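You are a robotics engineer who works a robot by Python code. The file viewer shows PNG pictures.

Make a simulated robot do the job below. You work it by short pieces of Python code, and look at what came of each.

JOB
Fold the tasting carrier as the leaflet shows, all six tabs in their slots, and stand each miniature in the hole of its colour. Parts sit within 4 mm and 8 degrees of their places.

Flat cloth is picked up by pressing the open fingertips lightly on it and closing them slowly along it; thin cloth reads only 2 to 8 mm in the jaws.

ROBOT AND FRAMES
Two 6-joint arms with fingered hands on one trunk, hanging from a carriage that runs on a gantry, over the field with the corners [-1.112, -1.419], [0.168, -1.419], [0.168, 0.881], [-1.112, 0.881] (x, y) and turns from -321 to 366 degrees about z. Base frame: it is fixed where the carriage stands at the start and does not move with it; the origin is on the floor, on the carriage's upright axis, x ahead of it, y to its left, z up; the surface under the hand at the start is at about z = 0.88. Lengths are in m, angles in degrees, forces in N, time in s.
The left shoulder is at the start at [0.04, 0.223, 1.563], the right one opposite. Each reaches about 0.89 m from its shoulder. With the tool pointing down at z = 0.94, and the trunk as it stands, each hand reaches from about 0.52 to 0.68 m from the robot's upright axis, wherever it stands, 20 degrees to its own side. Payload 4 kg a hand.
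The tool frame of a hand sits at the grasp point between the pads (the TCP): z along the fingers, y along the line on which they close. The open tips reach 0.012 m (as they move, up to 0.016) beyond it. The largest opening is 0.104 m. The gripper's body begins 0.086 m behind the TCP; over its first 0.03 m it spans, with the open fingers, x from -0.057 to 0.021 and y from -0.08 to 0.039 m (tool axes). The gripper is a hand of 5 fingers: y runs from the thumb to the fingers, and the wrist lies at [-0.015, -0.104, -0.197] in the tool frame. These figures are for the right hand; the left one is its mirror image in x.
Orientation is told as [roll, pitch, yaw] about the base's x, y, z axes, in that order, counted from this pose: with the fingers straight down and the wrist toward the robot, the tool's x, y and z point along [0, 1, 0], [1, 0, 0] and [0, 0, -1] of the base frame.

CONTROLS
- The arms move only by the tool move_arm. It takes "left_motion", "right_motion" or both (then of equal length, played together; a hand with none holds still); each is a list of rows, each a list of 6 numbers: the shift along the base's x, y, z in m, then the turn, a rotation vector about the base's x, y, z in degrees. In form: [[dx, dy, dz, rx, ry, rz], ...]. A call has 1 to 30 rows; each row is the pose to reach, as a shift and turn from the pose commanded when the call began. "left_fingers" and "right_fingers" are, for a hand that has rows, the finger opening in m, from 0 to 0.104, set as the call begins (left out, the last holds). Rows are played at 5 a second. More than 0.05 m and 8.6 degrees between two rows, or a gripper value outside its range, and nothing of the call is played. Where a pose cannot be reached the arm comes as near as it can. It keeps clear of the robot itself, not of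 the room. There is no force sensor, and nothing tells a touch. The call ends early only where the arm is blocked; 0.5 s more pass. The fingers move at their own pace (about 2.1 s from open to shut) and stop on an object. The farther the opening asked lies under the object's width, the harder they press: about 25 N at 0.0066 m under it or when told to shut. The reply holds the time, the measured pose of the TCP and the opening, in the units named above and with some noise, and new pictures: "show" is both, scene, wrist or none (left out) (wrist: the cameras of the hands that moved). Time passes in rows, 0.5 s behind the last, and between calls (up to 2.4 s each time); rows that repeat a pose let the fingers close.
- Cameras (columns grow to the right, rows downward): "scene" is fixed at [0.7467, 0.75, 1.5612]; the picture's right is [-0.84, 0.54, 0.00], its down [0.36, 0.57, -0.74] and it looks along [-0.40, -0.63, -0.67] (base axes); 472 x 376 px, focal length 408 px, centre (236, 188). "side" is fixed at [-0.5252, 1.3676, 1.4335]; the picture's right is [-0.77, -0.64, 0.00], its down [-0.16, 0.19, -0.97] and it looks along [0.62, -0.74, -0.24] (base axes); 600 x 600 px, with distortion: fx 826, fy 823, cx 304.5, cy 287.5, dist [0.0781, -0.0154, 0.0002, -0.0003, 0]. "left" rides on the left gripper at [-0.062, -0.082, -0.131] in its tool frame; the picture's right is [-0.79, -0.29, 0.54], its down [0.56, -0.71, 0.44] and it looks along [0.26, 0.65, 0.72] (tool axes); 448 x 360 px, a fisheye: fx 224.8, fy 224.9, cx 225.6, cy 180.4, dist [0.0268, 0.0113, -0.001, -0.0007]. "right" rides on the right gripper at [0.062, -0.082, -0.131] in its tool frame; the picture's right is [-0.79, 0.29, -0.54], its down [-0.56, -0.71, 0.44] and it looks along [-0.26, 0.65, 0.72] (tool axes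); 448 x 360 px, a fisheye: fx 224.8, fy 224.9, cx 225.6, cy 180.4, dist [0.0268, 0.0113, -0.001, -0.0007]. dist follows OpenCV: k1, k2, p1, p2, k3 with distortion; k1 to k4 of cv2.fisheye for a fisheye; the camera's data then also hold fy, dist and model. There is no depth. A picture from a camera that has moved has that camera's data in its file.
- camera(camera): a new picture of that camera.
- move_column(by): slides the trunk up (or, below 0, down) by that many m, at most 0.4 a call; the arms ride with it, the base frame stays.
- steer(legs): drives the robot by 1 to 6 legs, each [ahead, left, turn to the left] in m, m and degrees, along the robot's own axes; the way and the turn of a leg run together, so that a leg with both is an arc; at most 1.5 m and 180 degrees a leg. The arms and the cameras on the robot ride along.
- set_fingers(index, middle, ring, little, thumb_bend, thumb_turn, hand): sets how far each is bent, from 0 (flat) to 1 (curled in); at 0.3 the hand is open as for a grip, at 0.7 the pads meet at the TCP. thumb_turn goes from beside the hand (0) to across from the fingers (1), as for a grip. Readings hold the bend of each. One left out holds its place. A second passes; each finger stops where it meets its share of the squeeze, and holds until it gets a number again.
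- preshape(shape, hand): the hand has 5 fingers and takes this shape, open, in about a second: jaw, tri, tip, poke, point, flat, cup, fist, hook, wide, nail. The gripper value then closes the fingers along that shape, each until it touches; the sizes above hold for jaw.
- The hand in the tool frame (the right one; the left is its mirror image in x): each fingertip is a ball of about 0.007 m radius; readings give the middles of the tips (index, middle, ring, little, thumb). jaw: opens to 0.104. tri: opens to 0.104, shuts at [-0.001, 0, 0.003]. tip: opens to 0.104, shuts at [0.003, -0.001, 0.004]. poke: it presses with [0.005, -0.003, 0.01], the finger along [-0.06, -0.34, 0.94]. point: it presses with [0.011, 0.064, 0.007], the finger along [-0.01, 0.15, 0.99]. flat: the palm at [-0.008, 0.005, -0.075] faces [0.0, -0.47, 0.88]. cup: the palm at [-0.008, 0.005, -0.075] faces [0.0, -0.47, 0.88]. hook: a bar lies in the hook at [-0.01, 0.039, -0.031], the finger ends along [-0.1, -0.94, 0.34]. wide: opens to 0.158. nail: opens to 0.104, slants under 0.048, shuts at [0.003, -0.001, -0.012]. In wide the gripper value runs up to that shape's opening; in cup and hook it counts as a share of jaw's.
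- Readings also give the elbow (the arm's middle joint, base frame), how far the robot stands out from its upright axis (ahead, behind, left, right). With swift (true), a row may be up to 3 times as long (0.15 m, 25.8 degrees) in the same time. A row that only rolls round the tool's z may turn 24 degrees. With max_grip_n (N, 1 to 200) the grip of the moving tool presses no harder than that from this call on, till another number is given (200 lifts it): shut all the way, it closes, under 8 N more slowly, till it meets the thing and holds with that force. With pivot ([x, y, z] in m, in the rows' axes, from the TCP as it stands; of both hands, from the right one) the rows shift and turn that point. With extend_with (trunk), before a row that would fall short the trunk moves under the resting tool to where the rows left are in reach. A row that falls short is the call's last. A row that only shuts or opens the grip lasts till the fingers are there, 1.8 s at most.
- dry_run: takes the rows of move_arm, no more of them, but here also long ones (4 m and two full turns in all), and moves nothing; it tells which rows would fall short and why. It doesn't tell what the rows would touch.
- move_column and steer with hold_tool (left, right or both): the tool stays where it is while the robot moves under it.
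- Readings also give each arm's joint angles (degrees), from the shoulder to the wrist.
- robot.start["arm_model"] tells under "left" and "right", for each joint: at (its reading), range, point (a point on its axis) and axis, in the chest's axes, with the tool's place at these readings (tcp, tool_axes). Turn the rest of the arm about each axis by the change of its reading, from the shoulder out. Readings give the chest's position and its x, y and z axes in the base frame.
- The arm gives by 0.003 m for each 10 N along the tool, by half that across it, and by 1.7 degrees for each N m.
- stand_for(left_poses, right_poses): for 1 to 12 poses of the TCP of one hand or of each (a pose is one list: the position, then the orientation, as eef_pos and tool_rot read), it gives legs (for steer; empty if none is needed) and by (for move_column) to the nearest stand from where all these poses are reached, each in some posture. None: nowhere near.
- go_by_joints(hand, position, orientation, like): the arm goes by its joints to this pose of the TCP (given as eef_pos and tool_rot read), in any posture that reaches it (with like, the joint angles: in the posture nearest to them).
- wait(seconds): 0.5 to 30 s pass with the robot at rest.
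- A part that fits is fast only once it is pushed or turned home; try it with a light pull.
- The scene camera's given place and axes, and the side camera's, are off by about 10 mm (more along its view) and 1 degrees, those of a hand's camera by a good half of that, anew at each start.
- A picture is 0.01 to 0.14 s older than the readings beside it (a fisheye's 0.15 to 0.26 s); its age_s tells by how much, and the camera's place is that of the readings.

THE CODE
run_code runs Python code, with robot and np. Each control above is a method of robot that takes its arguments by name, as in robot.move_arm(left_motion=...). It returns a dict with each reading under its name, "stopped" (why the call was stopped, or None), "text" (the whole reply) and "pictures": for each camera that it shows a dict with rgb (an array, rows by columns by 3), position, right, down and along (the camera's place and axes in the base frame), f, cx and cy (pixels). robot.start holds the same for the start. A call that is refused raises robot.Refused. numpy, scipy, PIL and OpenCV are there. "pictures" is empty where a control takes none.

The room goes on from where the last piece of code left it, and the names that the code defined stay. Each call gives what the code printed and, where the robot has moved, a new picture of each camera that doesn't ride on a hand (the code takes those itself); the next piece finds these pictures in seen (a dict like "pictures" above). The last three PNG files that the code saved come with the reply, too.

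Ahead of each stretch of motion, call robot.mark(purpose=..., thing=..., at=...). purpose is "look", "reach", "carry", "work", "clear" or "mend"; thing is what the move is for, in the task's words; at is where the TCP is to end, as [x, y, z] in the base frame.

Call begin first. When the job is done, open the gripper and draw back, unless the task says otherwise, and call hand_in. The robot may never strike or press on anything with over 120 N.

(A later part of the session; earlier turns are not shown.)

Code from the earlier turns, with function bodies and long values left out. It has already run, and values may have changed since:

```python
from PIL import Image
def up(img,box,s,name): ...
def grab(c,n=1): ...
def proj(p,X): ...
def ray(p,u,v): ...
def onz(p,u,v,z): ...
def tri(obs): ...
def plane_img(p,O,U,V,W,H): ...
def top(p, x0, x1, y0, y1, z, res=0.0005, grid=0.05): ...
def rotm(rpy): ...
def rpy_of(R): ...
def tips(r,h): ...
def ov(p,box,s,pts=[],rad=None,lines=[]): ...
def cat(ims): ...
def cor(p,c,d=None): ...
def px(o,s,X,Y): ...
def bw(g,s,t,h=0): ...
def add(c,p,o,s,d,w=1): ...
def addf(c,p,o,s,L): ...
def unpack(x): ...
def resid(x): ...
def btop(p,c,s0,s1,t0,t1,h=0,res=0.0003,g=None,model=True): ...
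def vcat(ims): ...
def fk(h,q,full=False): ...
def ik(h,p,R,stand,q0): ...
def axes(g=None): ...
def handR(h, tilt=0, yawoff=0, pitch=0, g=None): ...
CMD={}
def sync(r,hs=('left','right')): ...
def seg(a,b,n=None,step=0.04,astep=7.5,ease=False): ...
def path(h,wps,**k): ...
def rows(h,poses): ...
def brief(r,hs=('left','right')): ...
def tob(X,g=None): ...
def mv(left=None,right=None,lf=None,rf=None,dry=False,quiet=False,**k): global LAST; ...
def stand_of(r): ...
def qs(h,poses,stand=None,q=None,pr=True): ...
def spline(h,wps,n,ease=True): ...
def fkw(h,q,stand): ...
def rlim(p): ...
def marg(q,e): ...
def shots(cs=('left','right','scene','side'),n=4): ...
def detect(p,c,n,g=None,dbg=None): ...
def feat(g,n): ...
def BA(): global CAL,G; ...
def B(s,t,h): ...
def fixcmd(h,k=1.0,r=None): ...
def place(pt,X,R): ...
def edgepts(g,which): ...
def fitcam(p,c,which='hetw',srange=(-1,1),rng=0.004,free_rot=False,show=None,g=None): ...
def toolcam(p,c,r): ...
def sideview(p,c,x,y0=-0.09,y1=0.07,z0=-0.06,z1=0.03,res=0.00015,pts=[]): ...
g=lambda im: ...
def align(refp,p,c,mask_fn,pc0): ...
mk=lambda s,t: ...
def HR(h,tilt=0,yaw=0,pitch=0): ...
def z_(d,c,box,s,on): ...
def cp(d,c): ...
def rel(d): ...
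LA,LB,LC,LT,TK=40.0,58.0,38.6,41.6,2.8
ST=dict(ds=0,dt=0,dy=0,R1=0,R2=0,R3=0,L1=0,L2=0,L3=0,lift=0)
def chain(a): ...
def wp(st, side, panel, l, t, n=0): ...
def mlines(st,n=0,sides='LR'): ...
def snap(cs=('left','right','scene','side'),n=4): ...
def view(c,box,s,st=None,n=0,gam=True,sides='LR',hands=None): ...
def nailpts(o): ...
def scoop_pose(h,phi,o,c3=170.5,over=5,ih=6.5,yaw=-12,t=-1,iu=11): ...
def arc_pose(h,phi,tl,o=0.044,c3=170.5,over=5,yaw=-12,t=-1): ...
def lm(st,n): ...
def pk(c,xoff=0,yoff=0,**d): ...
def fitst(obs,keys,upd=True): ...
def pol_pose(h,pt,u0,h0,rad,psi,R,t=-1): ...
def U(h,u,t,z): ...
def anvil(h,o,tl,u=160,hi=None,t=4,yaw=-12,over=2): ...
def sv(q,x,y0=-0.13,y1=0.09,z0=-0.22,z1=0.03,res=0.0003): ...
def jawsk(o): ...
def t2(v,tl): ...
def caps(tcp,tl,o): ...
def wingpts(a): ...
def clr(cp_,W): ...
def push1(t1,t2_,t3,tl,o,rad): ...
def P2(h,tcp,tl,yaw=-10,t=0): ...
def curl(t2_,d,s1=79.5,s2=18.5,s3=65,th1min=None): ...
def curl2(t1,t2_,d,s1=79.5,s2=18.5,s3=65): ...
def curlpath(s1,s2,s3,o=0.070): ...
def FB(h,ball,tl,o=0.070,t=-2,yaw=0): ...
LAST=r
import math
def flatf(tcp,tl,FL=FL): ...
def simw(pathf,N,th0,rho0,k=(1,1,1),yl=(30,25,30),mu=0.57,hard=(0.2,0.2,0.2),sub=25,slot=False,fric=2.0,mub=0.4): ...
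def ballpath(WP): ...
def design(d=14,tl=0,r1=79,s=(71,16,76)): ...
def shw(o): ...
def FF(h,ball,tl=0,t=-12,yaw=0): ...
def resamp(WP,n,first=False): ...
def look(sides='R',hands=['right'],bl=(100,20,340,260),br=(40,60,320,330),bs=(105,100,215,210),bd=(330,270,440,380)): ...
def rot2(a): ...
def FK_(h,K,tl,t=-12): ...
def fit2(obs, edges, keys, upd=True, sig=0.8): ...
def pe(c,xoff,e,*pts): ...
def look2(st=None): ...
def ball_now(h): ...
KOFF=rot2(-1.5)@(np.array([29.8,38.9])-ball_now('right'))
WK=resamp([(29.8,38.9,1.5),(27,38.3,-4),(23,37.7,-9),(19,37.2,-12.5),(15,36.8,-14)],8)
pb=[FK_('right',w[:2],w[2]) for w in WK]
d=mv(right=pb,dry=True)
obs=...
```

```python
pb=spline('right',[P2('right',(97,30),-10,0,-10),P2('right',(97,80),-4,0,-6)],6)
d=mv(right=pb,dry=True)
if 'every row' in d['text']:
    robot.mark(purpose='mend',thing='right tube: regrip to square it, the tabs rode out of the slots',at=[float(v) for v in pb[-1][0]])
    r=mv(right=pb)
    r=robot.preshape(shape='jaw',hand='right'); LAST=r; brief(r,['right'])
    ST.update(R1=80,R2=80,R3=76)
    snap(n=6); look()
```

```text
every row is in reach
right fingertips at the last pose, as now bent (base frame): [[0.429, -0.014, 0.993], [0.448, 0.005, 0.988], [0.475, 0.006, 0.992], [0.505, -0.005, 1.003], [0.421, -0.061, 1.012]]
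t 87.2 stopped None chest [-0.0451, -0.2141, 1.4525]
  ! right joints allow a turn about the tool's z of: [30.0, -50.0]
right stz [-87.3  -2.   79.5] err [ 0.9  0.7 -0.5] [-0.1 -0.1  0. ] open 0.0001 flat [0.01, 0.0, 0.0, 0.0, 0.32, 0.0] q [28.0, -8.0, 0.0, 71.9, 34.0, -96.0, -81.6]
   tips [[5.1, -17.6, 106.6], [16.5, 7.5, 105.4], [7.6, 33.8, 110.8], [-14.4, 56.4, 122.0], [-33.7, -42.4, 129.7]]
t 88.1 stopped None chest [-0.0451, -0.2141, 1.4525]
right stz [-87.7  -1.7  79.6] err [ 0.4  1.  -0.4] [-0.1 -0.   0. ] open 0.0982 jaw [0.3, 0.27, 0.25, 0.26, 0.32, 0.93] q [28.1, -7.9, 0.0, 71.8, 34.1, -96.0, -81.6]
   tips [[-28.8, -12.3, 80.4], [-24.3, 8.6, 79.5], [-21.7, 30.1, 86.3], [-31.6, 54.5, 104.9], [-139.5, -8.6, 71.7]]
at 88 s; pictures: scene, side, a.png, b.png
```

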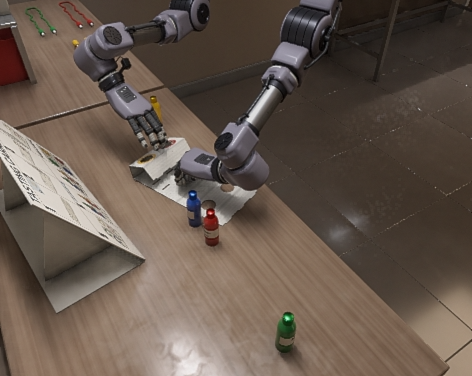

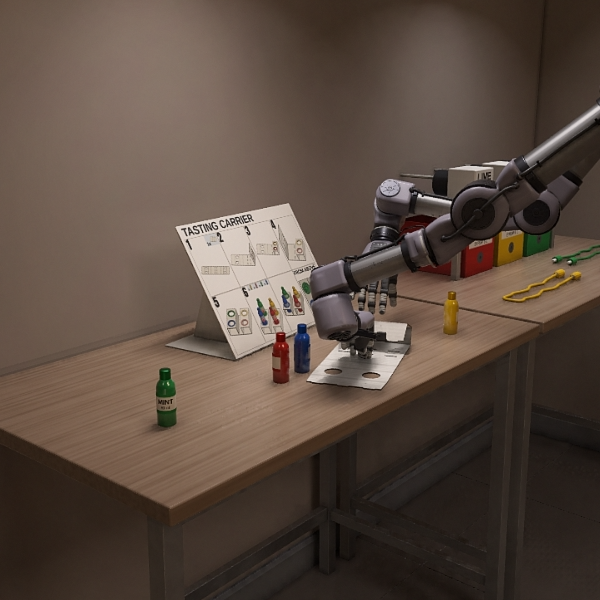

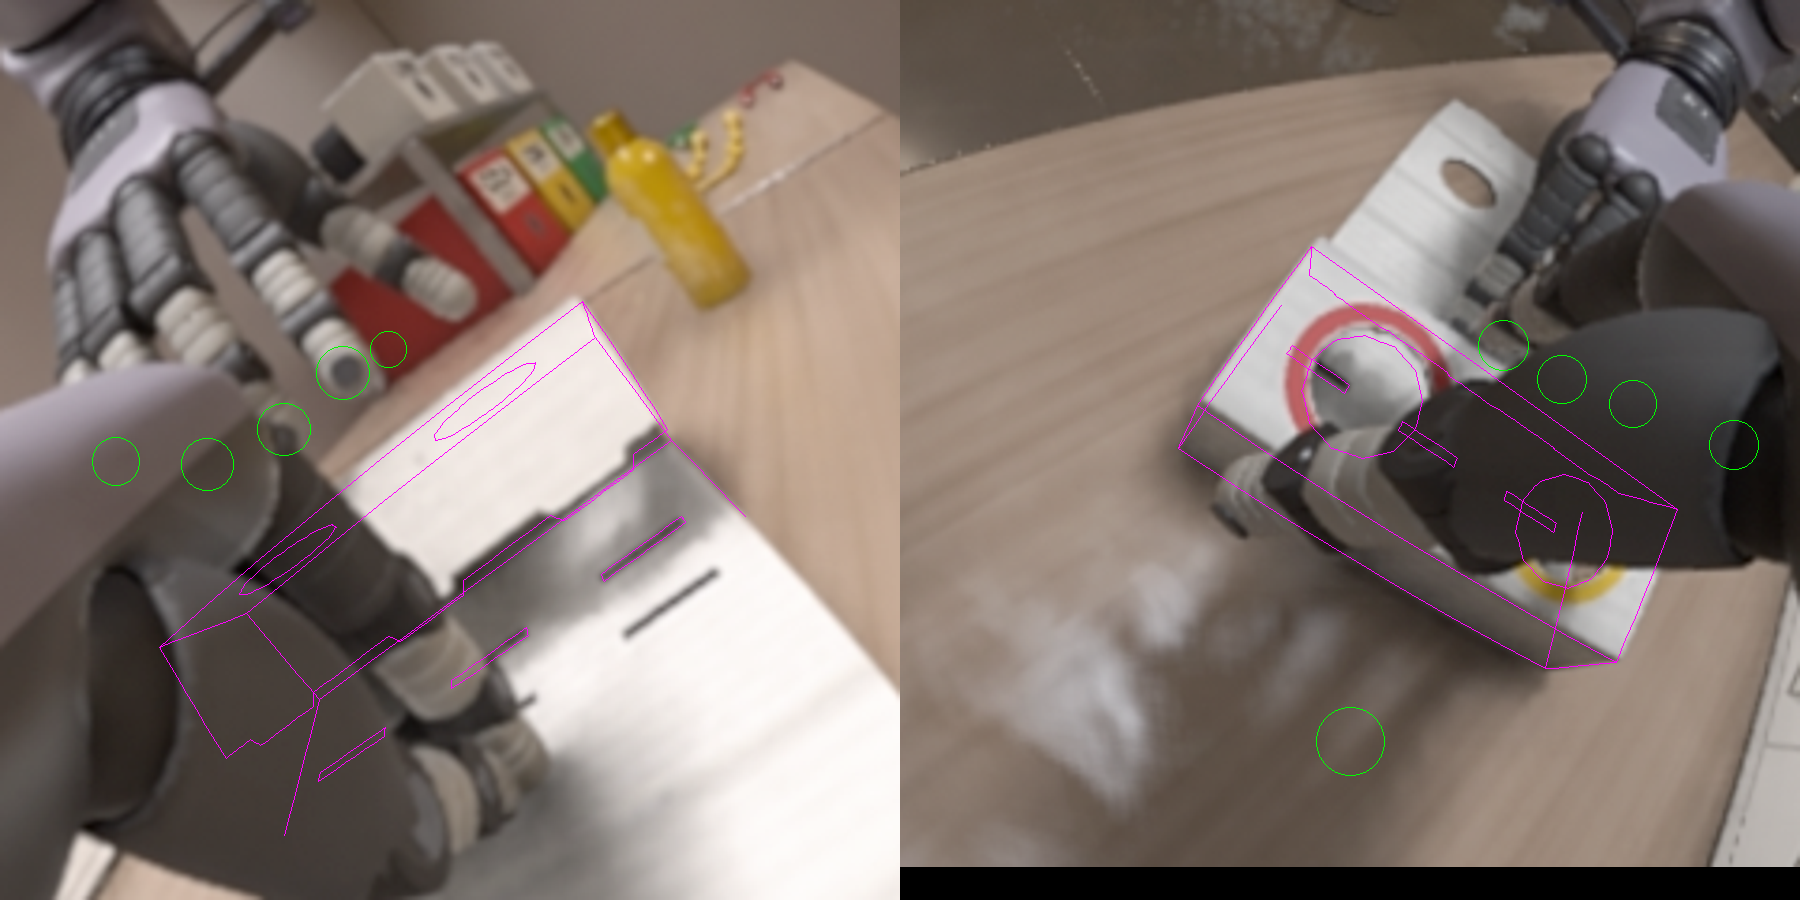

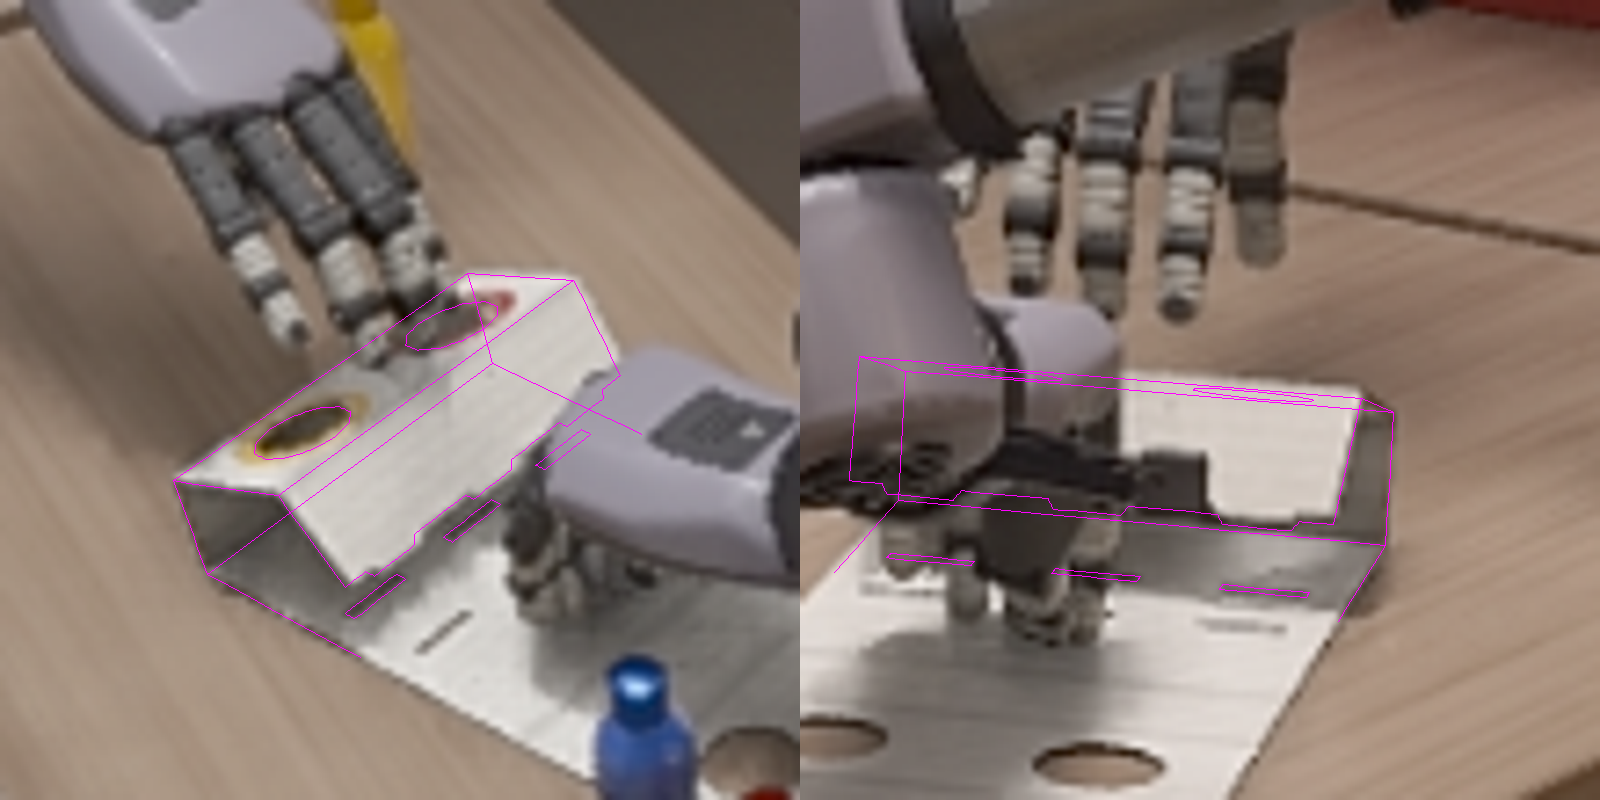

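```python
obs=pk('left',0,s_L_N=(671,603),s_R_N=(641,549),c3_R_N_m=(580,297),e_R_N_o=(663,422))+pk('right',900,c2_R_N_m=(1200,402),c1_R_N_o=(1180,447),c3_R_N_o=(1320,237),c2_R_F_m=(1617,657))+pk('scene',0,c2_R_F_o=(175,480),c3_R_F_m=(278,492),e_R_F_o=(348,584),c3_R_N_m=(575,276),h_R_F_o=(304,428),s_L_F=(443,632))+pk('side',800,c3_R_N_m=(1360,390),c2_R_N_o=(1394,410),e_R_N_o=(1333,518))
fit2(obs,[],['R1','R2','R3'])
def simw(pathf,N,th0,k=(1,1,1),fr=(7,7,7),yl=(40,36,38),mu=0.57,hard=0.2,sub=150,mub=0.5,band=(1,1,1),kc=3.0,rad=0.7):
    th=[float(x) for x in th0]; rho=[th[i]-band[i]*fr[i]/k[i] for i in range(3)]; tf=[-band[i]*fr[i] for i in range(3)]; yl=list(yl); mem={}; out=[]; Ls=(LA,LB,LT); prev=None; kf=10.
    for it in range(N*sub+1):
        u=it/(N*sub); F=pathf(u)
        P=[(74.,-1.4)]; ph=0; E=[]
        for i in range(3):
            ph+=th[i]; e=(math.cos(math.radians(ph)),math.sin(math.radians(ph))); E.append(e); P.append((P[-1][0]+Ls[i]*e[0],P[-1][1]+Ls[i]*e[1]))
        cs=[]
        for fi,(J,Rr) in enumerate(F):
            for j in range(len(J)):
                for w in range(3):
                    l=(J[j][0]-P[w][0])*E[w][0]+(J[j][1]-P[w][1])*E[w][1]
                    if 0<l<Ls[w]:
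                        c=(P[w][0]+l*E[w][0],P[w][1]+l*E[w][1]); d=(c[0]-J[j][0],c[1]-J[j][1]); D=math.hypot(*d); pen=Rr[j]+1.4-D
                        if pen>0: cs.append(((fi,'b',j,w),w,c,(d[0]/D,d[1]/D),pen,fi,j,l))
            for v in(1,2,3):
                best=None
                for j in range(len(J)-1):
                    a,b=J[j],J[j+1]; L2=(b[0]-a[0])**2+(b[1]-a[1])**2
                    s=min(1,max(0,((P[v][0]-a[0])*(b[0]-a[0])+(P[v][1]-a[1])*(b[1]-a[1]))/L2))
                    q=(a[0]+s*(b[0]-a[0]),a[1]+s*(b[1]-a[1])); d=(P[v][0]-q[0],P[v][1]-q[1]); D=math.hypot(*d); pen=Rr[j]+s*(Rr[j+1]-Rr[j])+rad-D
                    if pen>0 and(best is None or pen>best[4]): best=((fi,'v',v),v-1,P[v],(d[0]/D,d[1]/D),pen,fi,j,j+s)
                if best: cs.append(best)
        T=(P[3][0]-0.5*E[2][0],P[3][1]-0.5*E[2][1])   # tip as a small circle; slot as a gap of +-1.4 round it
        for sg in(-1,1):
            x=(T[0]-16.3)*sg-1.4; y=-T[1]       # >0 inside the base's half
            if x>0 and y>0: n,pen=((0,1),y+0.5) if y<x else((-sg,0),x+0.5)
            elif x>0: n,pen=(0,1),y+0.5
            elif y>0: n,pen=(-sg,0),x+0.5
            else: D=math.hypot(x,y)+1e-9; n,pen=(sg*x/D,-y/D),0.5-D
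            if pen>0: cs.append((('base',sg),2,T,n,pen*3,None,0,0))
        S=(P[3][0]-3*E[2][0],P[3][1]-3*E[2][1])
        if S[1]<0: cs.append((('home',),2,S,(0,1),-S[1]*3,None,0,0))
        M=[0,0,0]; nm={}; Kd=np.zeros((3,3)); info=[]
        for key,w,c,n,pen,fi,j,l in cs:
            if fi is not None: c=(c[0]-1.0*n[0],c[1]-1.0*n[1])
            t=(-n[1],n[0]); Jc=[(-(c[1]-P[i][1])*math.pi/180,(c[0]-P[i][0])*math.pi/180) if i<=w else(0,0) for i in range(3)]
            ft=mem.get(key,0.)
            if prev:
                vw=[sum(Jc[i][a]*dth[i] for i in range(3)) for a in(0,1)]
                if fi is None: vf=(0,0)
                else:
                    J=F[fi][0]; Jp=prev[fi][0]; da=math.atan2(J[1][1]-J[0][1],J[1][0]-J[0][0])-math.atan2(Jp[1][1]-Jp[0][1],Jp[1][0]-Jp[0][0])
                    vf=(J[j][0]-Jp[j][0]-da*(c[1]-J[j][1]),J[j][1]-Jp[j][1]+da*(c[0]-J[j][0]))
                ft-=kc*((vw[0]-vf[0])*t[0]+(vw[1]-vf[1])*t[1])
            fn=kc*pen; m_=mu if fi is not None else mub; ft=max(-m_*fn,min(m_*fn,ft)); nm[key]=ft
            f=(fn*n[0]+ft*t[0],fn*n[1]+ft*t[1]); Jm=np.array(Jc); Kd+=kc*(3 if fi is None else 1)*Jm@Jm.T*180/math.pi
            for i in range(3): M[i]+=(Jc[i][0]*f[0]+Jc[i][1]*f[1])*180/math.pi
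            info.append((key,round(l,1),round(fn,2),round(ft/fn,2)))
        mem=nm; prev=F
        res=np.array([M[i]-k[i]*(th[i]-rho[i])-tf[i] for i in range(3)])
        dth=np.clip(np.linalg.solve(Kd+np.diag(k)+(kf+4)*np.eye(3),res),-0.5,0.5)
        for i in range(3):
            th[i]+=dth[i]; tf[i]=max(-fr[i],min(fr[i],tf[i]+kf*dth[i])); ex=th[i]-rho[i]-yl[i]
            if ex>0: rho[i]+=ex*(1-hard); yl[i]+=ex*hard
        if it%sub==0: out.append((np.round(th,0).tolist(),np.round(P[2],1).tolist(),np.round(P[3],1).tolist(),info))
    return out
def jawf(tcp,tl,o,ot=None):
    _,_,fi,rf=jawsk(o); th,rt,_,_=jawsk(ot or o)
    return [([tuple(tcp+t2(v,tl)) for v in fi],rf),([tuple(tcp+t2(v,tl)) for v in th],rt)]
def jawpath(WP):   # rows: ball u, ball h, tilt, finger opening, thumb opening
    WP=np.array(WP,float); xs=np.linspace(0,1,len(WP))
    def f(u):
        b=[np.interp(u,xs,WP[:,i]) for i in range(5)]
        return jawf(np.array(b[:2])-t2(jawsk(b[3])[2][0],b[2]),b[2],b[3],b[4])
    return f
s0=[ST['R1'],ST['R2'],ST['R3']]
def balls(a,d):
    P_,ph=chain(a); f=np.radians(ph[2]); e=np.array([np.cos(f),np.sin(f)]); n=np.array([-e[1],e[0]]); return P_[2]+d*e-8.4*n
for d in(14,19):
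    WP=[list(balls(a,d-x))+[tl,o,o] for a,x,tl,o in [(s0,0,-4,.074),((81,84,77),1,-3,.074),((81,91,78),2,-1,.074),((81,97,79),3,0,.074)]]
    WP+=[[WP[-1][0]+0.5,WP[-1][1]-2,1,.067,.067],[8.6,WP[-1][1]-4,2,.061,.061],[8.6,WP[-1][1]-7,2,.058,.058]]
    print(np.round(WP,3))
    for k,fr,mu in [((1,1,1),(7,7,7),0.57),((1,1.5,1),(5,12,5),0.45),((1,1,1),(12,12,12),0.45)]:
        print(k,fr,mu)
        for o in simw(jawpath(WP),len(WP)-1,s0,k,fr,mu=mu,sub=200)[1:]: shw(o)
```

```text
{'R1': (81.6, 0.9), 'R2': (76.6, 1.1), 'R3': (77.4, 2.7)} rms 0.4 [ 0.2  0.  -0.1 -0.2  0.6  0.1] edge res []
R [[74.0, -1.4], [79.8, 38.2], [25.9, 59.6], [2.5, 25.3]]
[[11.101 52.807 -4.     0.074  0.074]
 [10.714 45.584 -3.     0.074  0.074]
 [10.824 37.776 -1.     0.074  0.074]
 [11.634 31.303  0.     0.074  0.074]
 [12.134 29.303  1.     0.067  0.067]
 [ 8.6   27.303  2.     0.061  0.061]
 [ 8.6   24.303  2.     0.058  0.058]]
(1, 1, 1) (7, 7, 7) 0.57
   [81.0, 83.0, 78.0] [24.2, 53.8] [5.0, 16.9] [('0b02', 13.5, 0.64, -0.31)]
   [81.0, 90.0, 78.0] [23.0, 47.0] [8.4, 8.0] [('0b02', 12.9, 0.8, -0.33)]
   [81.0, 96.0, 78.0] [22.6, 41.1] [12.1, 0.9] [('0b02', 12.3, 0.93, -0.33)]
   [80.0, 98.0, 78.0] [23.2, 40.3] [12.8, -0.0] [('0b02', 13.4, 1.3, -0.57), ('base-1', 0.0, 0.47, 0.44)]
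   [88.0, 89.0, 85.0] [17.3, 41.0] [12.2, -0.3] [('0b02', 14.6, 4.29, -0.56), ('1b00', 33.2, 1.64, 0.57), ('1v1', 0.3, 2.64, 0.57), ('base-1', 0.0, 2.93, 0.23)]
   [90.0, 88.0, 87.0] [16.0, 40.7] [12.7, -0.8] [('0b02', 16.9, 6.92, -0.57), ('0b12', 0.3, 5.53, -0.13), ('0v2', 1.0, 3.41, -0.57), ('1b00', 29.8, 7.42, 0.5), ('1v1', 0.5, 8.1, 0.48), ('base-1', 0.0, 7.17, 0.28)]
(1, 1.5, 1) (5, 12, 5) 0.45
   [82.0, 82.0, 79.0] [24.0, 54.1] [5.4, 16.8] [('0b02', 13.5, 0.92, -0.32)]
   [82.0, 89.0, 81.0] [22.4, 47.4] [9.6, 7.8] [('0b02', 12.7, 1.1, -0.41)]
   [82.0, 95.0, 82.0] [21.7, 41.6] [13.9, 0.8] [('0b02', 12.0, 1.25, -0.45)]
   [81.0, 96.0, 83.0] [22.2, 40.9] [15.1, -0.1] [('0b02', 13.2, 1.47, -0.45), ('base-1', 0.0, 0.12, 0.5)]
   [89.0, 88.0, 91.0] [17.1, 41.9] [15.3, 0.3] [('0b02', 14.9, 1.58, 0.07), ('0v2', 0.9, 0.76, -0.13), ('1b00', 33.1, 1.07, 0.42), ('1v1', 0.3, 1.96, 0.45)]
   [91.0, 88.0, 94.0] [15.1, 39.2] [17.3, -2.4] [('0b02', 14.5, 3.45, -0.06), ('0v2', 0.9, 6.05, -0.1), ('1b00', 29.6, 5.3, 0.45), ('1v1', 0.5, 5.24, 0.45), ('base1', 0.0, 0.61, -0.5)]
(1, 1, 1) (12, 12, 12) 0.45
   [81.0, 83.0, 78.0] [24.1, 53.9] [5.1, 17.0] [('0b02', 13.6, 0.91, -0.27)]
   [81.0, 90.0, 79.0] [22.9, 47.2] [8.4, 8.2] [('0b02', 13.0, 1.06, -0.31)]
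   [81.0, 96.0, 79.0] [22.5, 41.3] [12.1, 1.0] [('0b02', 12.4, 1.18, -0.32)]
   [80.0, 98.0, 78.0] [23.0, 40.3] [12.9, -0.0] [('0b02', 13.3, 1.48, -0.45), ('base-1', 0.0, 0.34, 0.5)]
   [88.0, 90.0, 85.0] [17.4, 41.0] [12.1, -0.3] [('0b02', 14.7, 4.25, -0.45), ('1b00', 33.2, 1.87, 0.45), ('1v1', 0.3, 2.91, 0.45), ('base-1', 0.0, 2.64, 0.16)]
   [90.0, 88.0, 87.0] [16.1, 40.7] [12.6, -0.7] [('0b02', 17.0, 6.97, -0.45), ('0b12', 0.4, 5.37, -0.2), ('0v2', 1.0, 3.23, -0.45), ('1b00', 29.8, 7.55, 0.45), ('1v1', 0.5, 8.28, 0.45), ('base-1', 0.0, 6.45, 0.28)]
[[ 8.282 48.676 -4.     0.074  0.074]
 [ 8.366 41.17  -3.     0.074  0.074]
 [ 9.114 33.078 -1.     0.074  0.074]
 [10.509 26.431  0.     0.074  0.074]
 [11.009 24.431  1.     0.067  0.067]
 [ 8.6   22.431  2.     0.061  0.061]
 [ 8.6   19.431  2.     0.058  0.058]]
(1, 1, 1) (7, 7, 7) 0.57
   [81.0, 83.0, 78.0] [24.1, 53.8] [5.0, 16.8] [('0b02', 18.4, 0.62, -0.25)]
   [81.0, 90.0, 79.0] [22.9, 47.0] [8.5, 7.9] [('0b02', 17.8, 0.8, -0.27)]
   [81.0, 96.0, 79.0] [22.6, 41.1] [12.4, 0.8] [('0b02', 17.2, 0.94, -0.26)]
   [80.0, 98.0, 78.0] [23.1, 40.3] [13.1, -0.1] [('0b02', 18.3, 1.43, -0.57), ('base-1', 0.0, 0.62, 0.5)]
   [88.0, 90.0, 87.0] [17.5, 40.9] [13.4, -0.5] [('0b02', 19.3, 4.0, -0.57), ('0b12', 2.7, 2.82, -0.47), ('0v2', 1.0, 0.02, -0.57), ('1b00', 28.4, 1.64, 0.39), ('1v1', 0.6, 4.91, 0.57), ('base-1', 0.0, 4.2, 0.27)]
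   [90.0, 88.0, 89.0] [15.9, 40.5] [14.1, -1.0] [('0b02', 21.4, 6.05, -0.57), ('0b12', 4.7, 6.51, -0.57), ('0v2', 1.2, 3.52, -0.57), ('1b00', 24.9, 7.19, 0.57), ('1v1', 0.7, 9.06, 0.57), ('base-1', 0.0, 9.26, 0.32)]
(1, 1.5, 1) (5, 12, 5) 0.45
   [82.0, 82.0, 80.0] [23.6, 54.2] [5.7, 16.6] [('0b02', 18.3, 0.76, -0.41)]
   [82.0, 88.0, 83.0] [22.1, 48.2] [10.1, 8.3] [('0b02', 18.2, 0.9, -0.45)]
   [81.0, 93.0, 84.0] [22.4, 43.9] [14.2, 3.1] [('0b02', 19.5, 0.6, -0.45), ('0b12', 2.7, 0.74, -0.45)]
   [82.0, 94.0, 86.0] [21.9, 42.7] [15.8, 1.5] [('0b02', 19.6, 0.9, -0.45), ('0b12', 2.9, 0.21, -0.45)]
   [88.0, 88.0, 92.0] [17.3, 42.4] [16.2, 0.8] [('0b02', 20.2, 0.69, 0.03), ('0b12', 3.5, 3.02, -0.02), ('0v2', 1.1, 0.59, -0.19), ('1b00', 28.3, 1.07, 0.31), ('1v1', 0.6, 4.11, 0.45)]
   [91.0, 88.0, 93.0] [15.6, 39.7] [17.3, -1.8] [('0b02', 20.0, 1.73, -0.17), ('0b12', 3.3, 6.46, -0.07), ('0v2', 1.1, 4.56, -0.17), ('1b00', 24.8, 6.62, 0.45), ('1v1', 0.7, 8.13, 0.45), ('base1', 0.0, 0.79, -0.5)]
(1, 1, 1) (12, 12, 12) 0.45
   [82.0, 83.0, 79.0] [24.0, 53.9] [5.1, 16.9] [('0b02', 18.5, 0.86, -0.24)]
   [81.0, 90.0, 79.0] [22.8, 47.1] [8.6, 8.0] [('0b02', 17.9, 1.05, -0.25)]
   [81.0, 96.0, 79.0] [22.4, 41.3] [12.4, 0.9] [('0b02', 17.3, 1.18, -0.25)]
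   [80.0, 98.0, 79.0] [23.0, 40.4] [13.2, -0.0] [('0b02', 18.3, 1.59, -0.45), ('base-1', 0.0, 0.48, 0.5)]
   [88.0, 90.0, 87.0] [17.6, 41.0] [13.5, -0.4] [('0b02', 19.4, 3.9, -0.45), ('0b12', 2.7, 2.66, -0.41), ('1b00', 28.4, 1.76, 0.39), ('1v1', 0.6, 5.09, 0.45), ('base-1', 0.0, 3.6, 0.25)]
   [90.0, 88.0, 90.0] [16.0, 40.7] [14.1, -0.8] [('0b02', 21.6, 5.96, -0.45), ('0b12', 5.0, 6.42, -0.45), ('0v2', 1.2, 3.4, -0.45), ('1b00', 24.9, 7.25, 0.45), ('1v1', 0.7, 9.15, 0.45), ('base-1', 0.0, 7.34, 0.38)]
at 88 s; pictures: none, as the robot has not moved
```

```python
W1=[list(balls(a,d))+[tl] for a,d,tl in [(s0,16.5,-3),((81,83,77.5),15.6,-2),((81,88.5,78),14.8,-0.5),((81,94,79),14,1)]]
print(np.round(W1,1))
pa=spline('right',[P2('right',(70,79),-4,0,-7),P2('right',(53,68),-3.5,0,-8),FB('right',(W1[0][0]-1.5,W1[0][1]+2),-3,0.074,-8)],6)
pb=[FB('right',w[:2],w[2],0.074,-8) for w in resamp(W1,5,True)]
a_,b_=pb[-1],FB('right',(8.3,W1[-1][1]-1.5),4,0.060,-8)
pc=seg(a_,b_,3)
d=mv(right=pa+pb+pc+[FB('right',(8.3,W1[-1][1]-9),4,0.060,-8)],dry=True)
print([np.round(tob(p)*1000,1).tolist() for p,R in pa+pb+pc])
```

```text
[[ 9.7 50.7 -3. ]
 [ 9.7 44.4 -2. ]
 [ 9.8 38.2 -0.5]
 [10.5 32.   1. ]]
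every row is in reach
right fingertips at the last pose, as now bent (base frame): [[0.424, 0.002, 0.905], [0.442, 0.014, 0.904], [0.461, 0.025, 0.91], [0.485, 0.028, 0.928], [0.47, -0.1, 0.912]]
[[-80.3, -3.0, 80.5], [-70.0, -3.3, 80.4], [-58.2, -3.9, 78.2], [-47.5, -4.5, 72.5], [-43.1, -4.8, 63.9], [-43.2, -4.7, 55.6], [-44.7, -4.7, 53.6], [-44.6, -4.7, 50.3], [-44.6, -4.7, 47.1], [-44.6, -4.7, 44.0], [-44.9, -4.7, 41.0], [-45.2, -4.7, 37.9], [-42.0, -4.7, 38.2], [-38.9, -4.7, 38.4], [-35.7, -4.7, 38.6]]
at 88 s; pictures: scene, side
```

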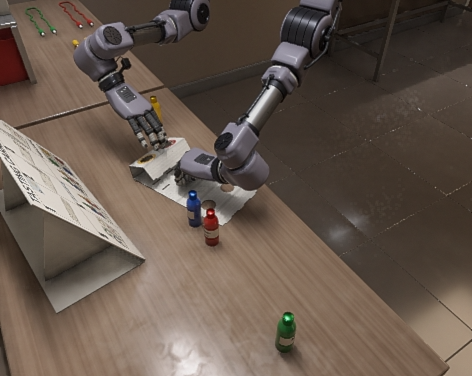

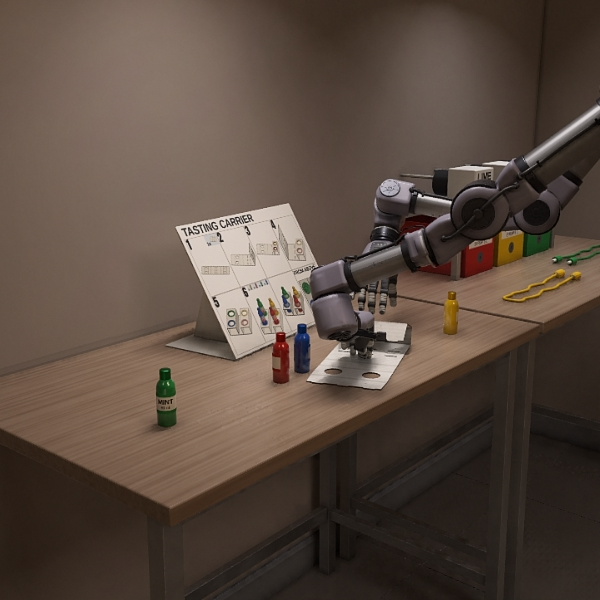

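```python
W1=[list(balls(a,d))+[tl] for a,d,tl in [(s0,20.5,-3),((81,83,78),19.7,-2),((81,88.5,79),19,-0.5),((81,94,80),18.3,1)]]
print(np.round(W1,1))
pa=spline('right',[P2('right',(70,79),-4,0,-7),P2('right',(51,67),-3.5,0,-8),FB('right',(W1[0][0]-1.5,W1[0][1]+2),-3,0.074,-8)],6)
pb=[FB('right',w[:2],w[2],0.074,-8) for w in resamp(W1,5,True)]
pc=seg(pb[-1],FB('right',(8.3,W1[-1][1]-1.5),2.5,0.060,-8),2)
robot.mark(purpose='reach',thing='right tube, fingers on the end panel and thumb behind the outer wall',at=[float(v) for v in pa[-1][0]])
mv(right=pa,rf=0.074,quiet=True)
robot.mark(purpose='work',thing='draw the right tube down and squeeze it square over its slots',at=[float(v) for v in pc[-1][0]])
mv(right=pb)
r=mv(right=pc+[pc[-1]],rf=0.060)
ST.update(R1=89,R2=87,R3=91)
snap(n=8); look2(ST)
```

```text
[[ 7.4 47.4 -3. ]
 [ 7.8 40.6 -2. ]
 [ 8.4 34.1 -0.5]
 [ 9.6 27.7  1. ]]
t 91.4 stopped None chest [-0.0451, -0.214, 1.4525]
  ! right joints allow a turn about the tool's z of: [10.0, -30.0]
right stz [-44.5  -5.8  32.2] err [-0.2 -1.1 -1.3] [ 0.1 -0.1 -0.1] open 0.0752 jaw [0.41, 0.41, 0.41, 0.41, 0.41, 0.99] q [29.5, -14.1, 0.0, 60.1, 23.6, -86.1, -84.2]
   tips [[-0.7, -15.5, 27.1], [0.6, 4.6, 27.1], [-0.8, 24.7, 30.6], [-0.5, 46.4, 45.3], [-88.6, -6.3, 30.1]]
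t 92.5 stopped None chest [-0.0451, -0.2144, 1.4525]
  ! right joints allow a turn about the tool's z of: [0.0, -30.0]
right stz [-38.9  -5.6  32. ] err [-3.  -0.9 -1.3] [ 0.1 -0.2 -0. ] open 0.0546 jaw [0.48, 0.47, 0.46, 0.46, 0.5, 1.0] q [29.5, -15.7, 0.0, 59.6, 20.6, -85.5, -83.6]
   tips [[-4.5, -14.2, 27.0], [-2.4, 4.6, 26.2], [-1.4, 23.1, 30.7], [0.3, 45.2, 43.7], [-70.1, -5.5, 30.5]]
at 94 s; pictures: scene, side, a.png, b.png
```

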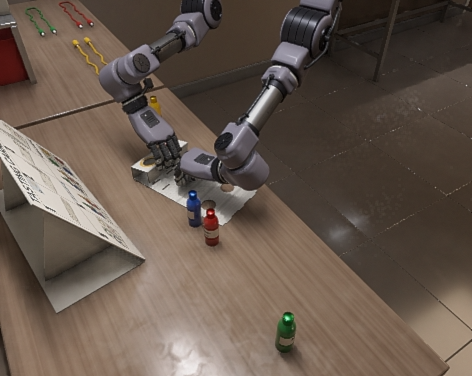

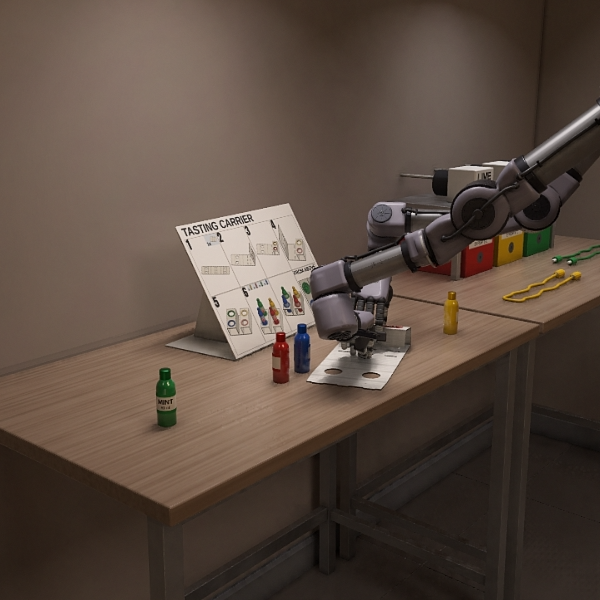

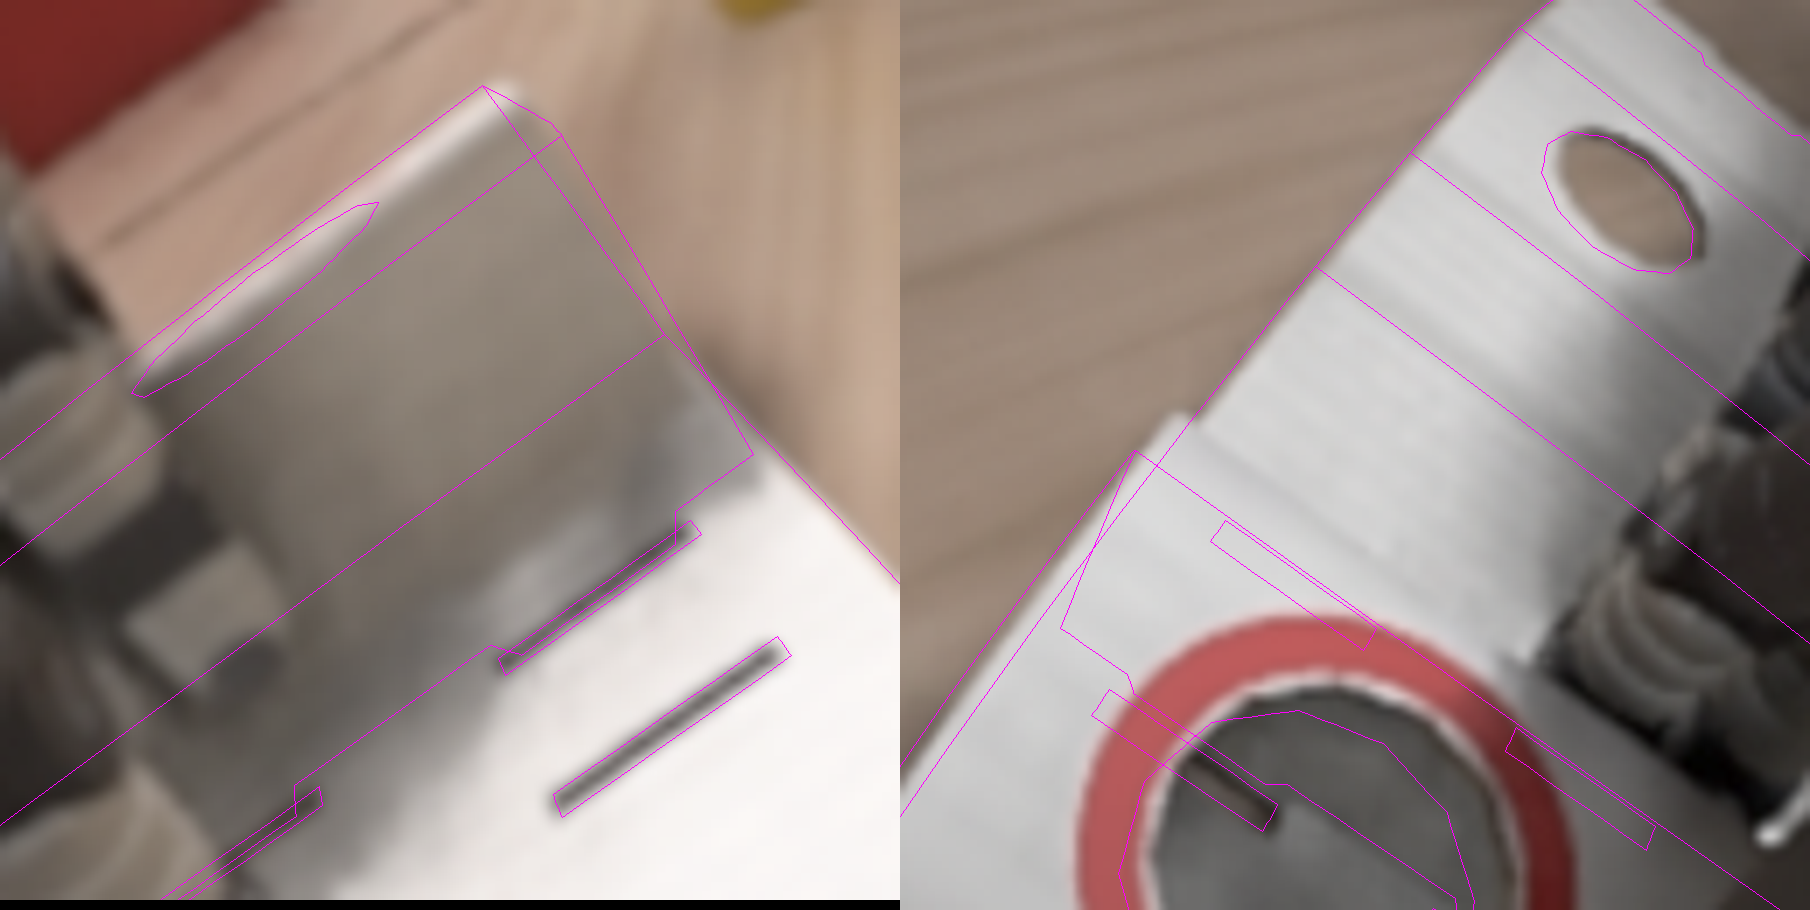

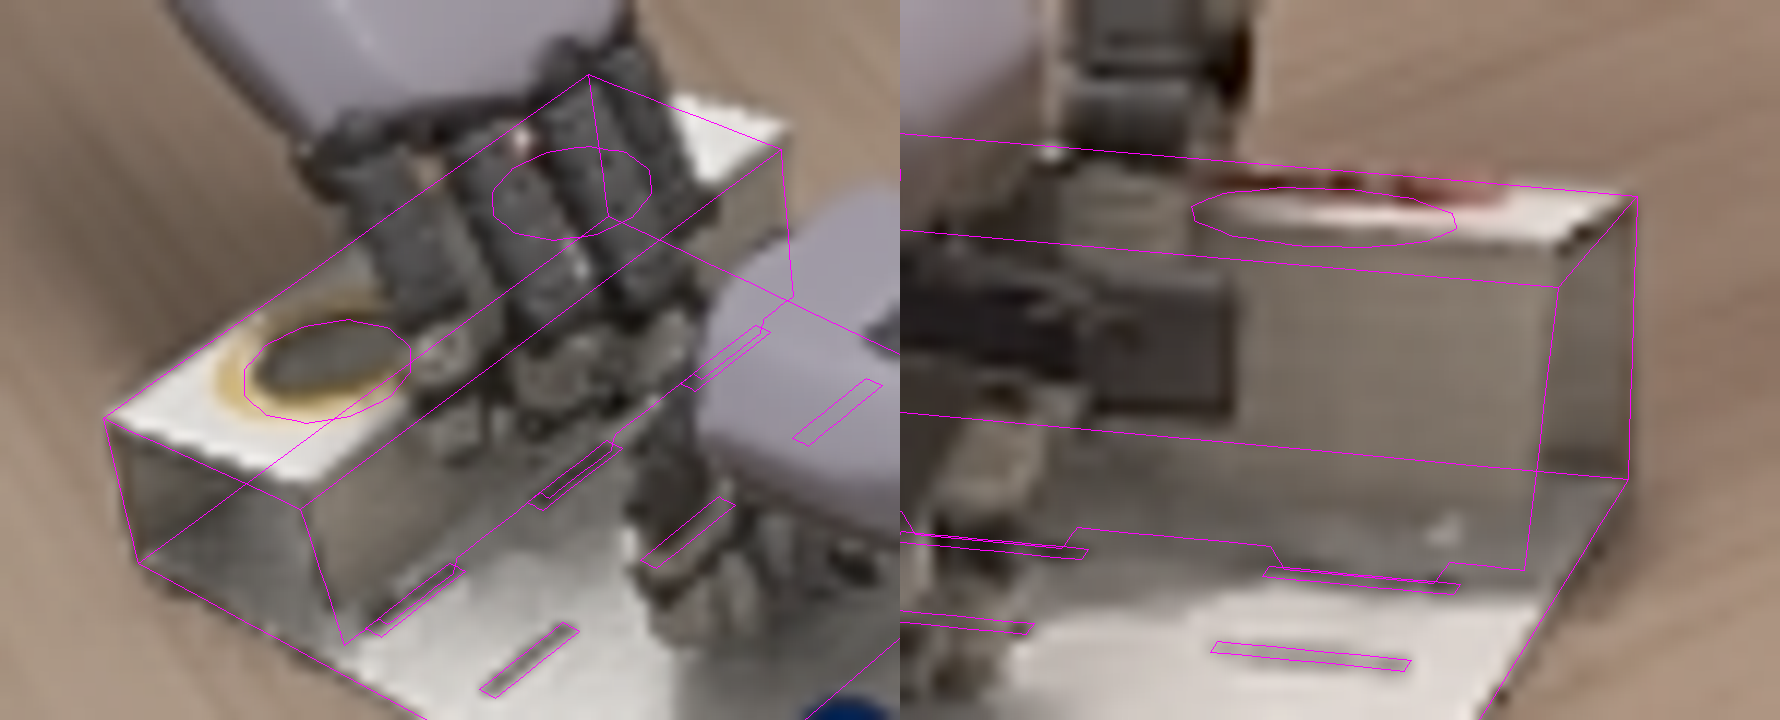

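```python
def enh(im,lo=40,hi=190):
    a=np.asarray(im).astype(float); return Image.fromarray((np.clip((a-lo)/(hi-lo),0,1)*255).astype(np.uint8))
a=enh(view('left',(205,100,305,200),9,None),60,200); b=view('right',(95,120,255,280),5.6,None)
cat([a,b]).save('a.png')
a=enh(view('scene',(122,132,197,192),12,None),40,200); b=enh(view('side',(365,315,420,360),16,None),60,190)
cat([a,b]).save('b.png')
view('right',(0,0,448,360),2.5,None,hands=['right']).save('c.png')
```

```text
at 94 s; pictures: a.png, b.png, c.png
```

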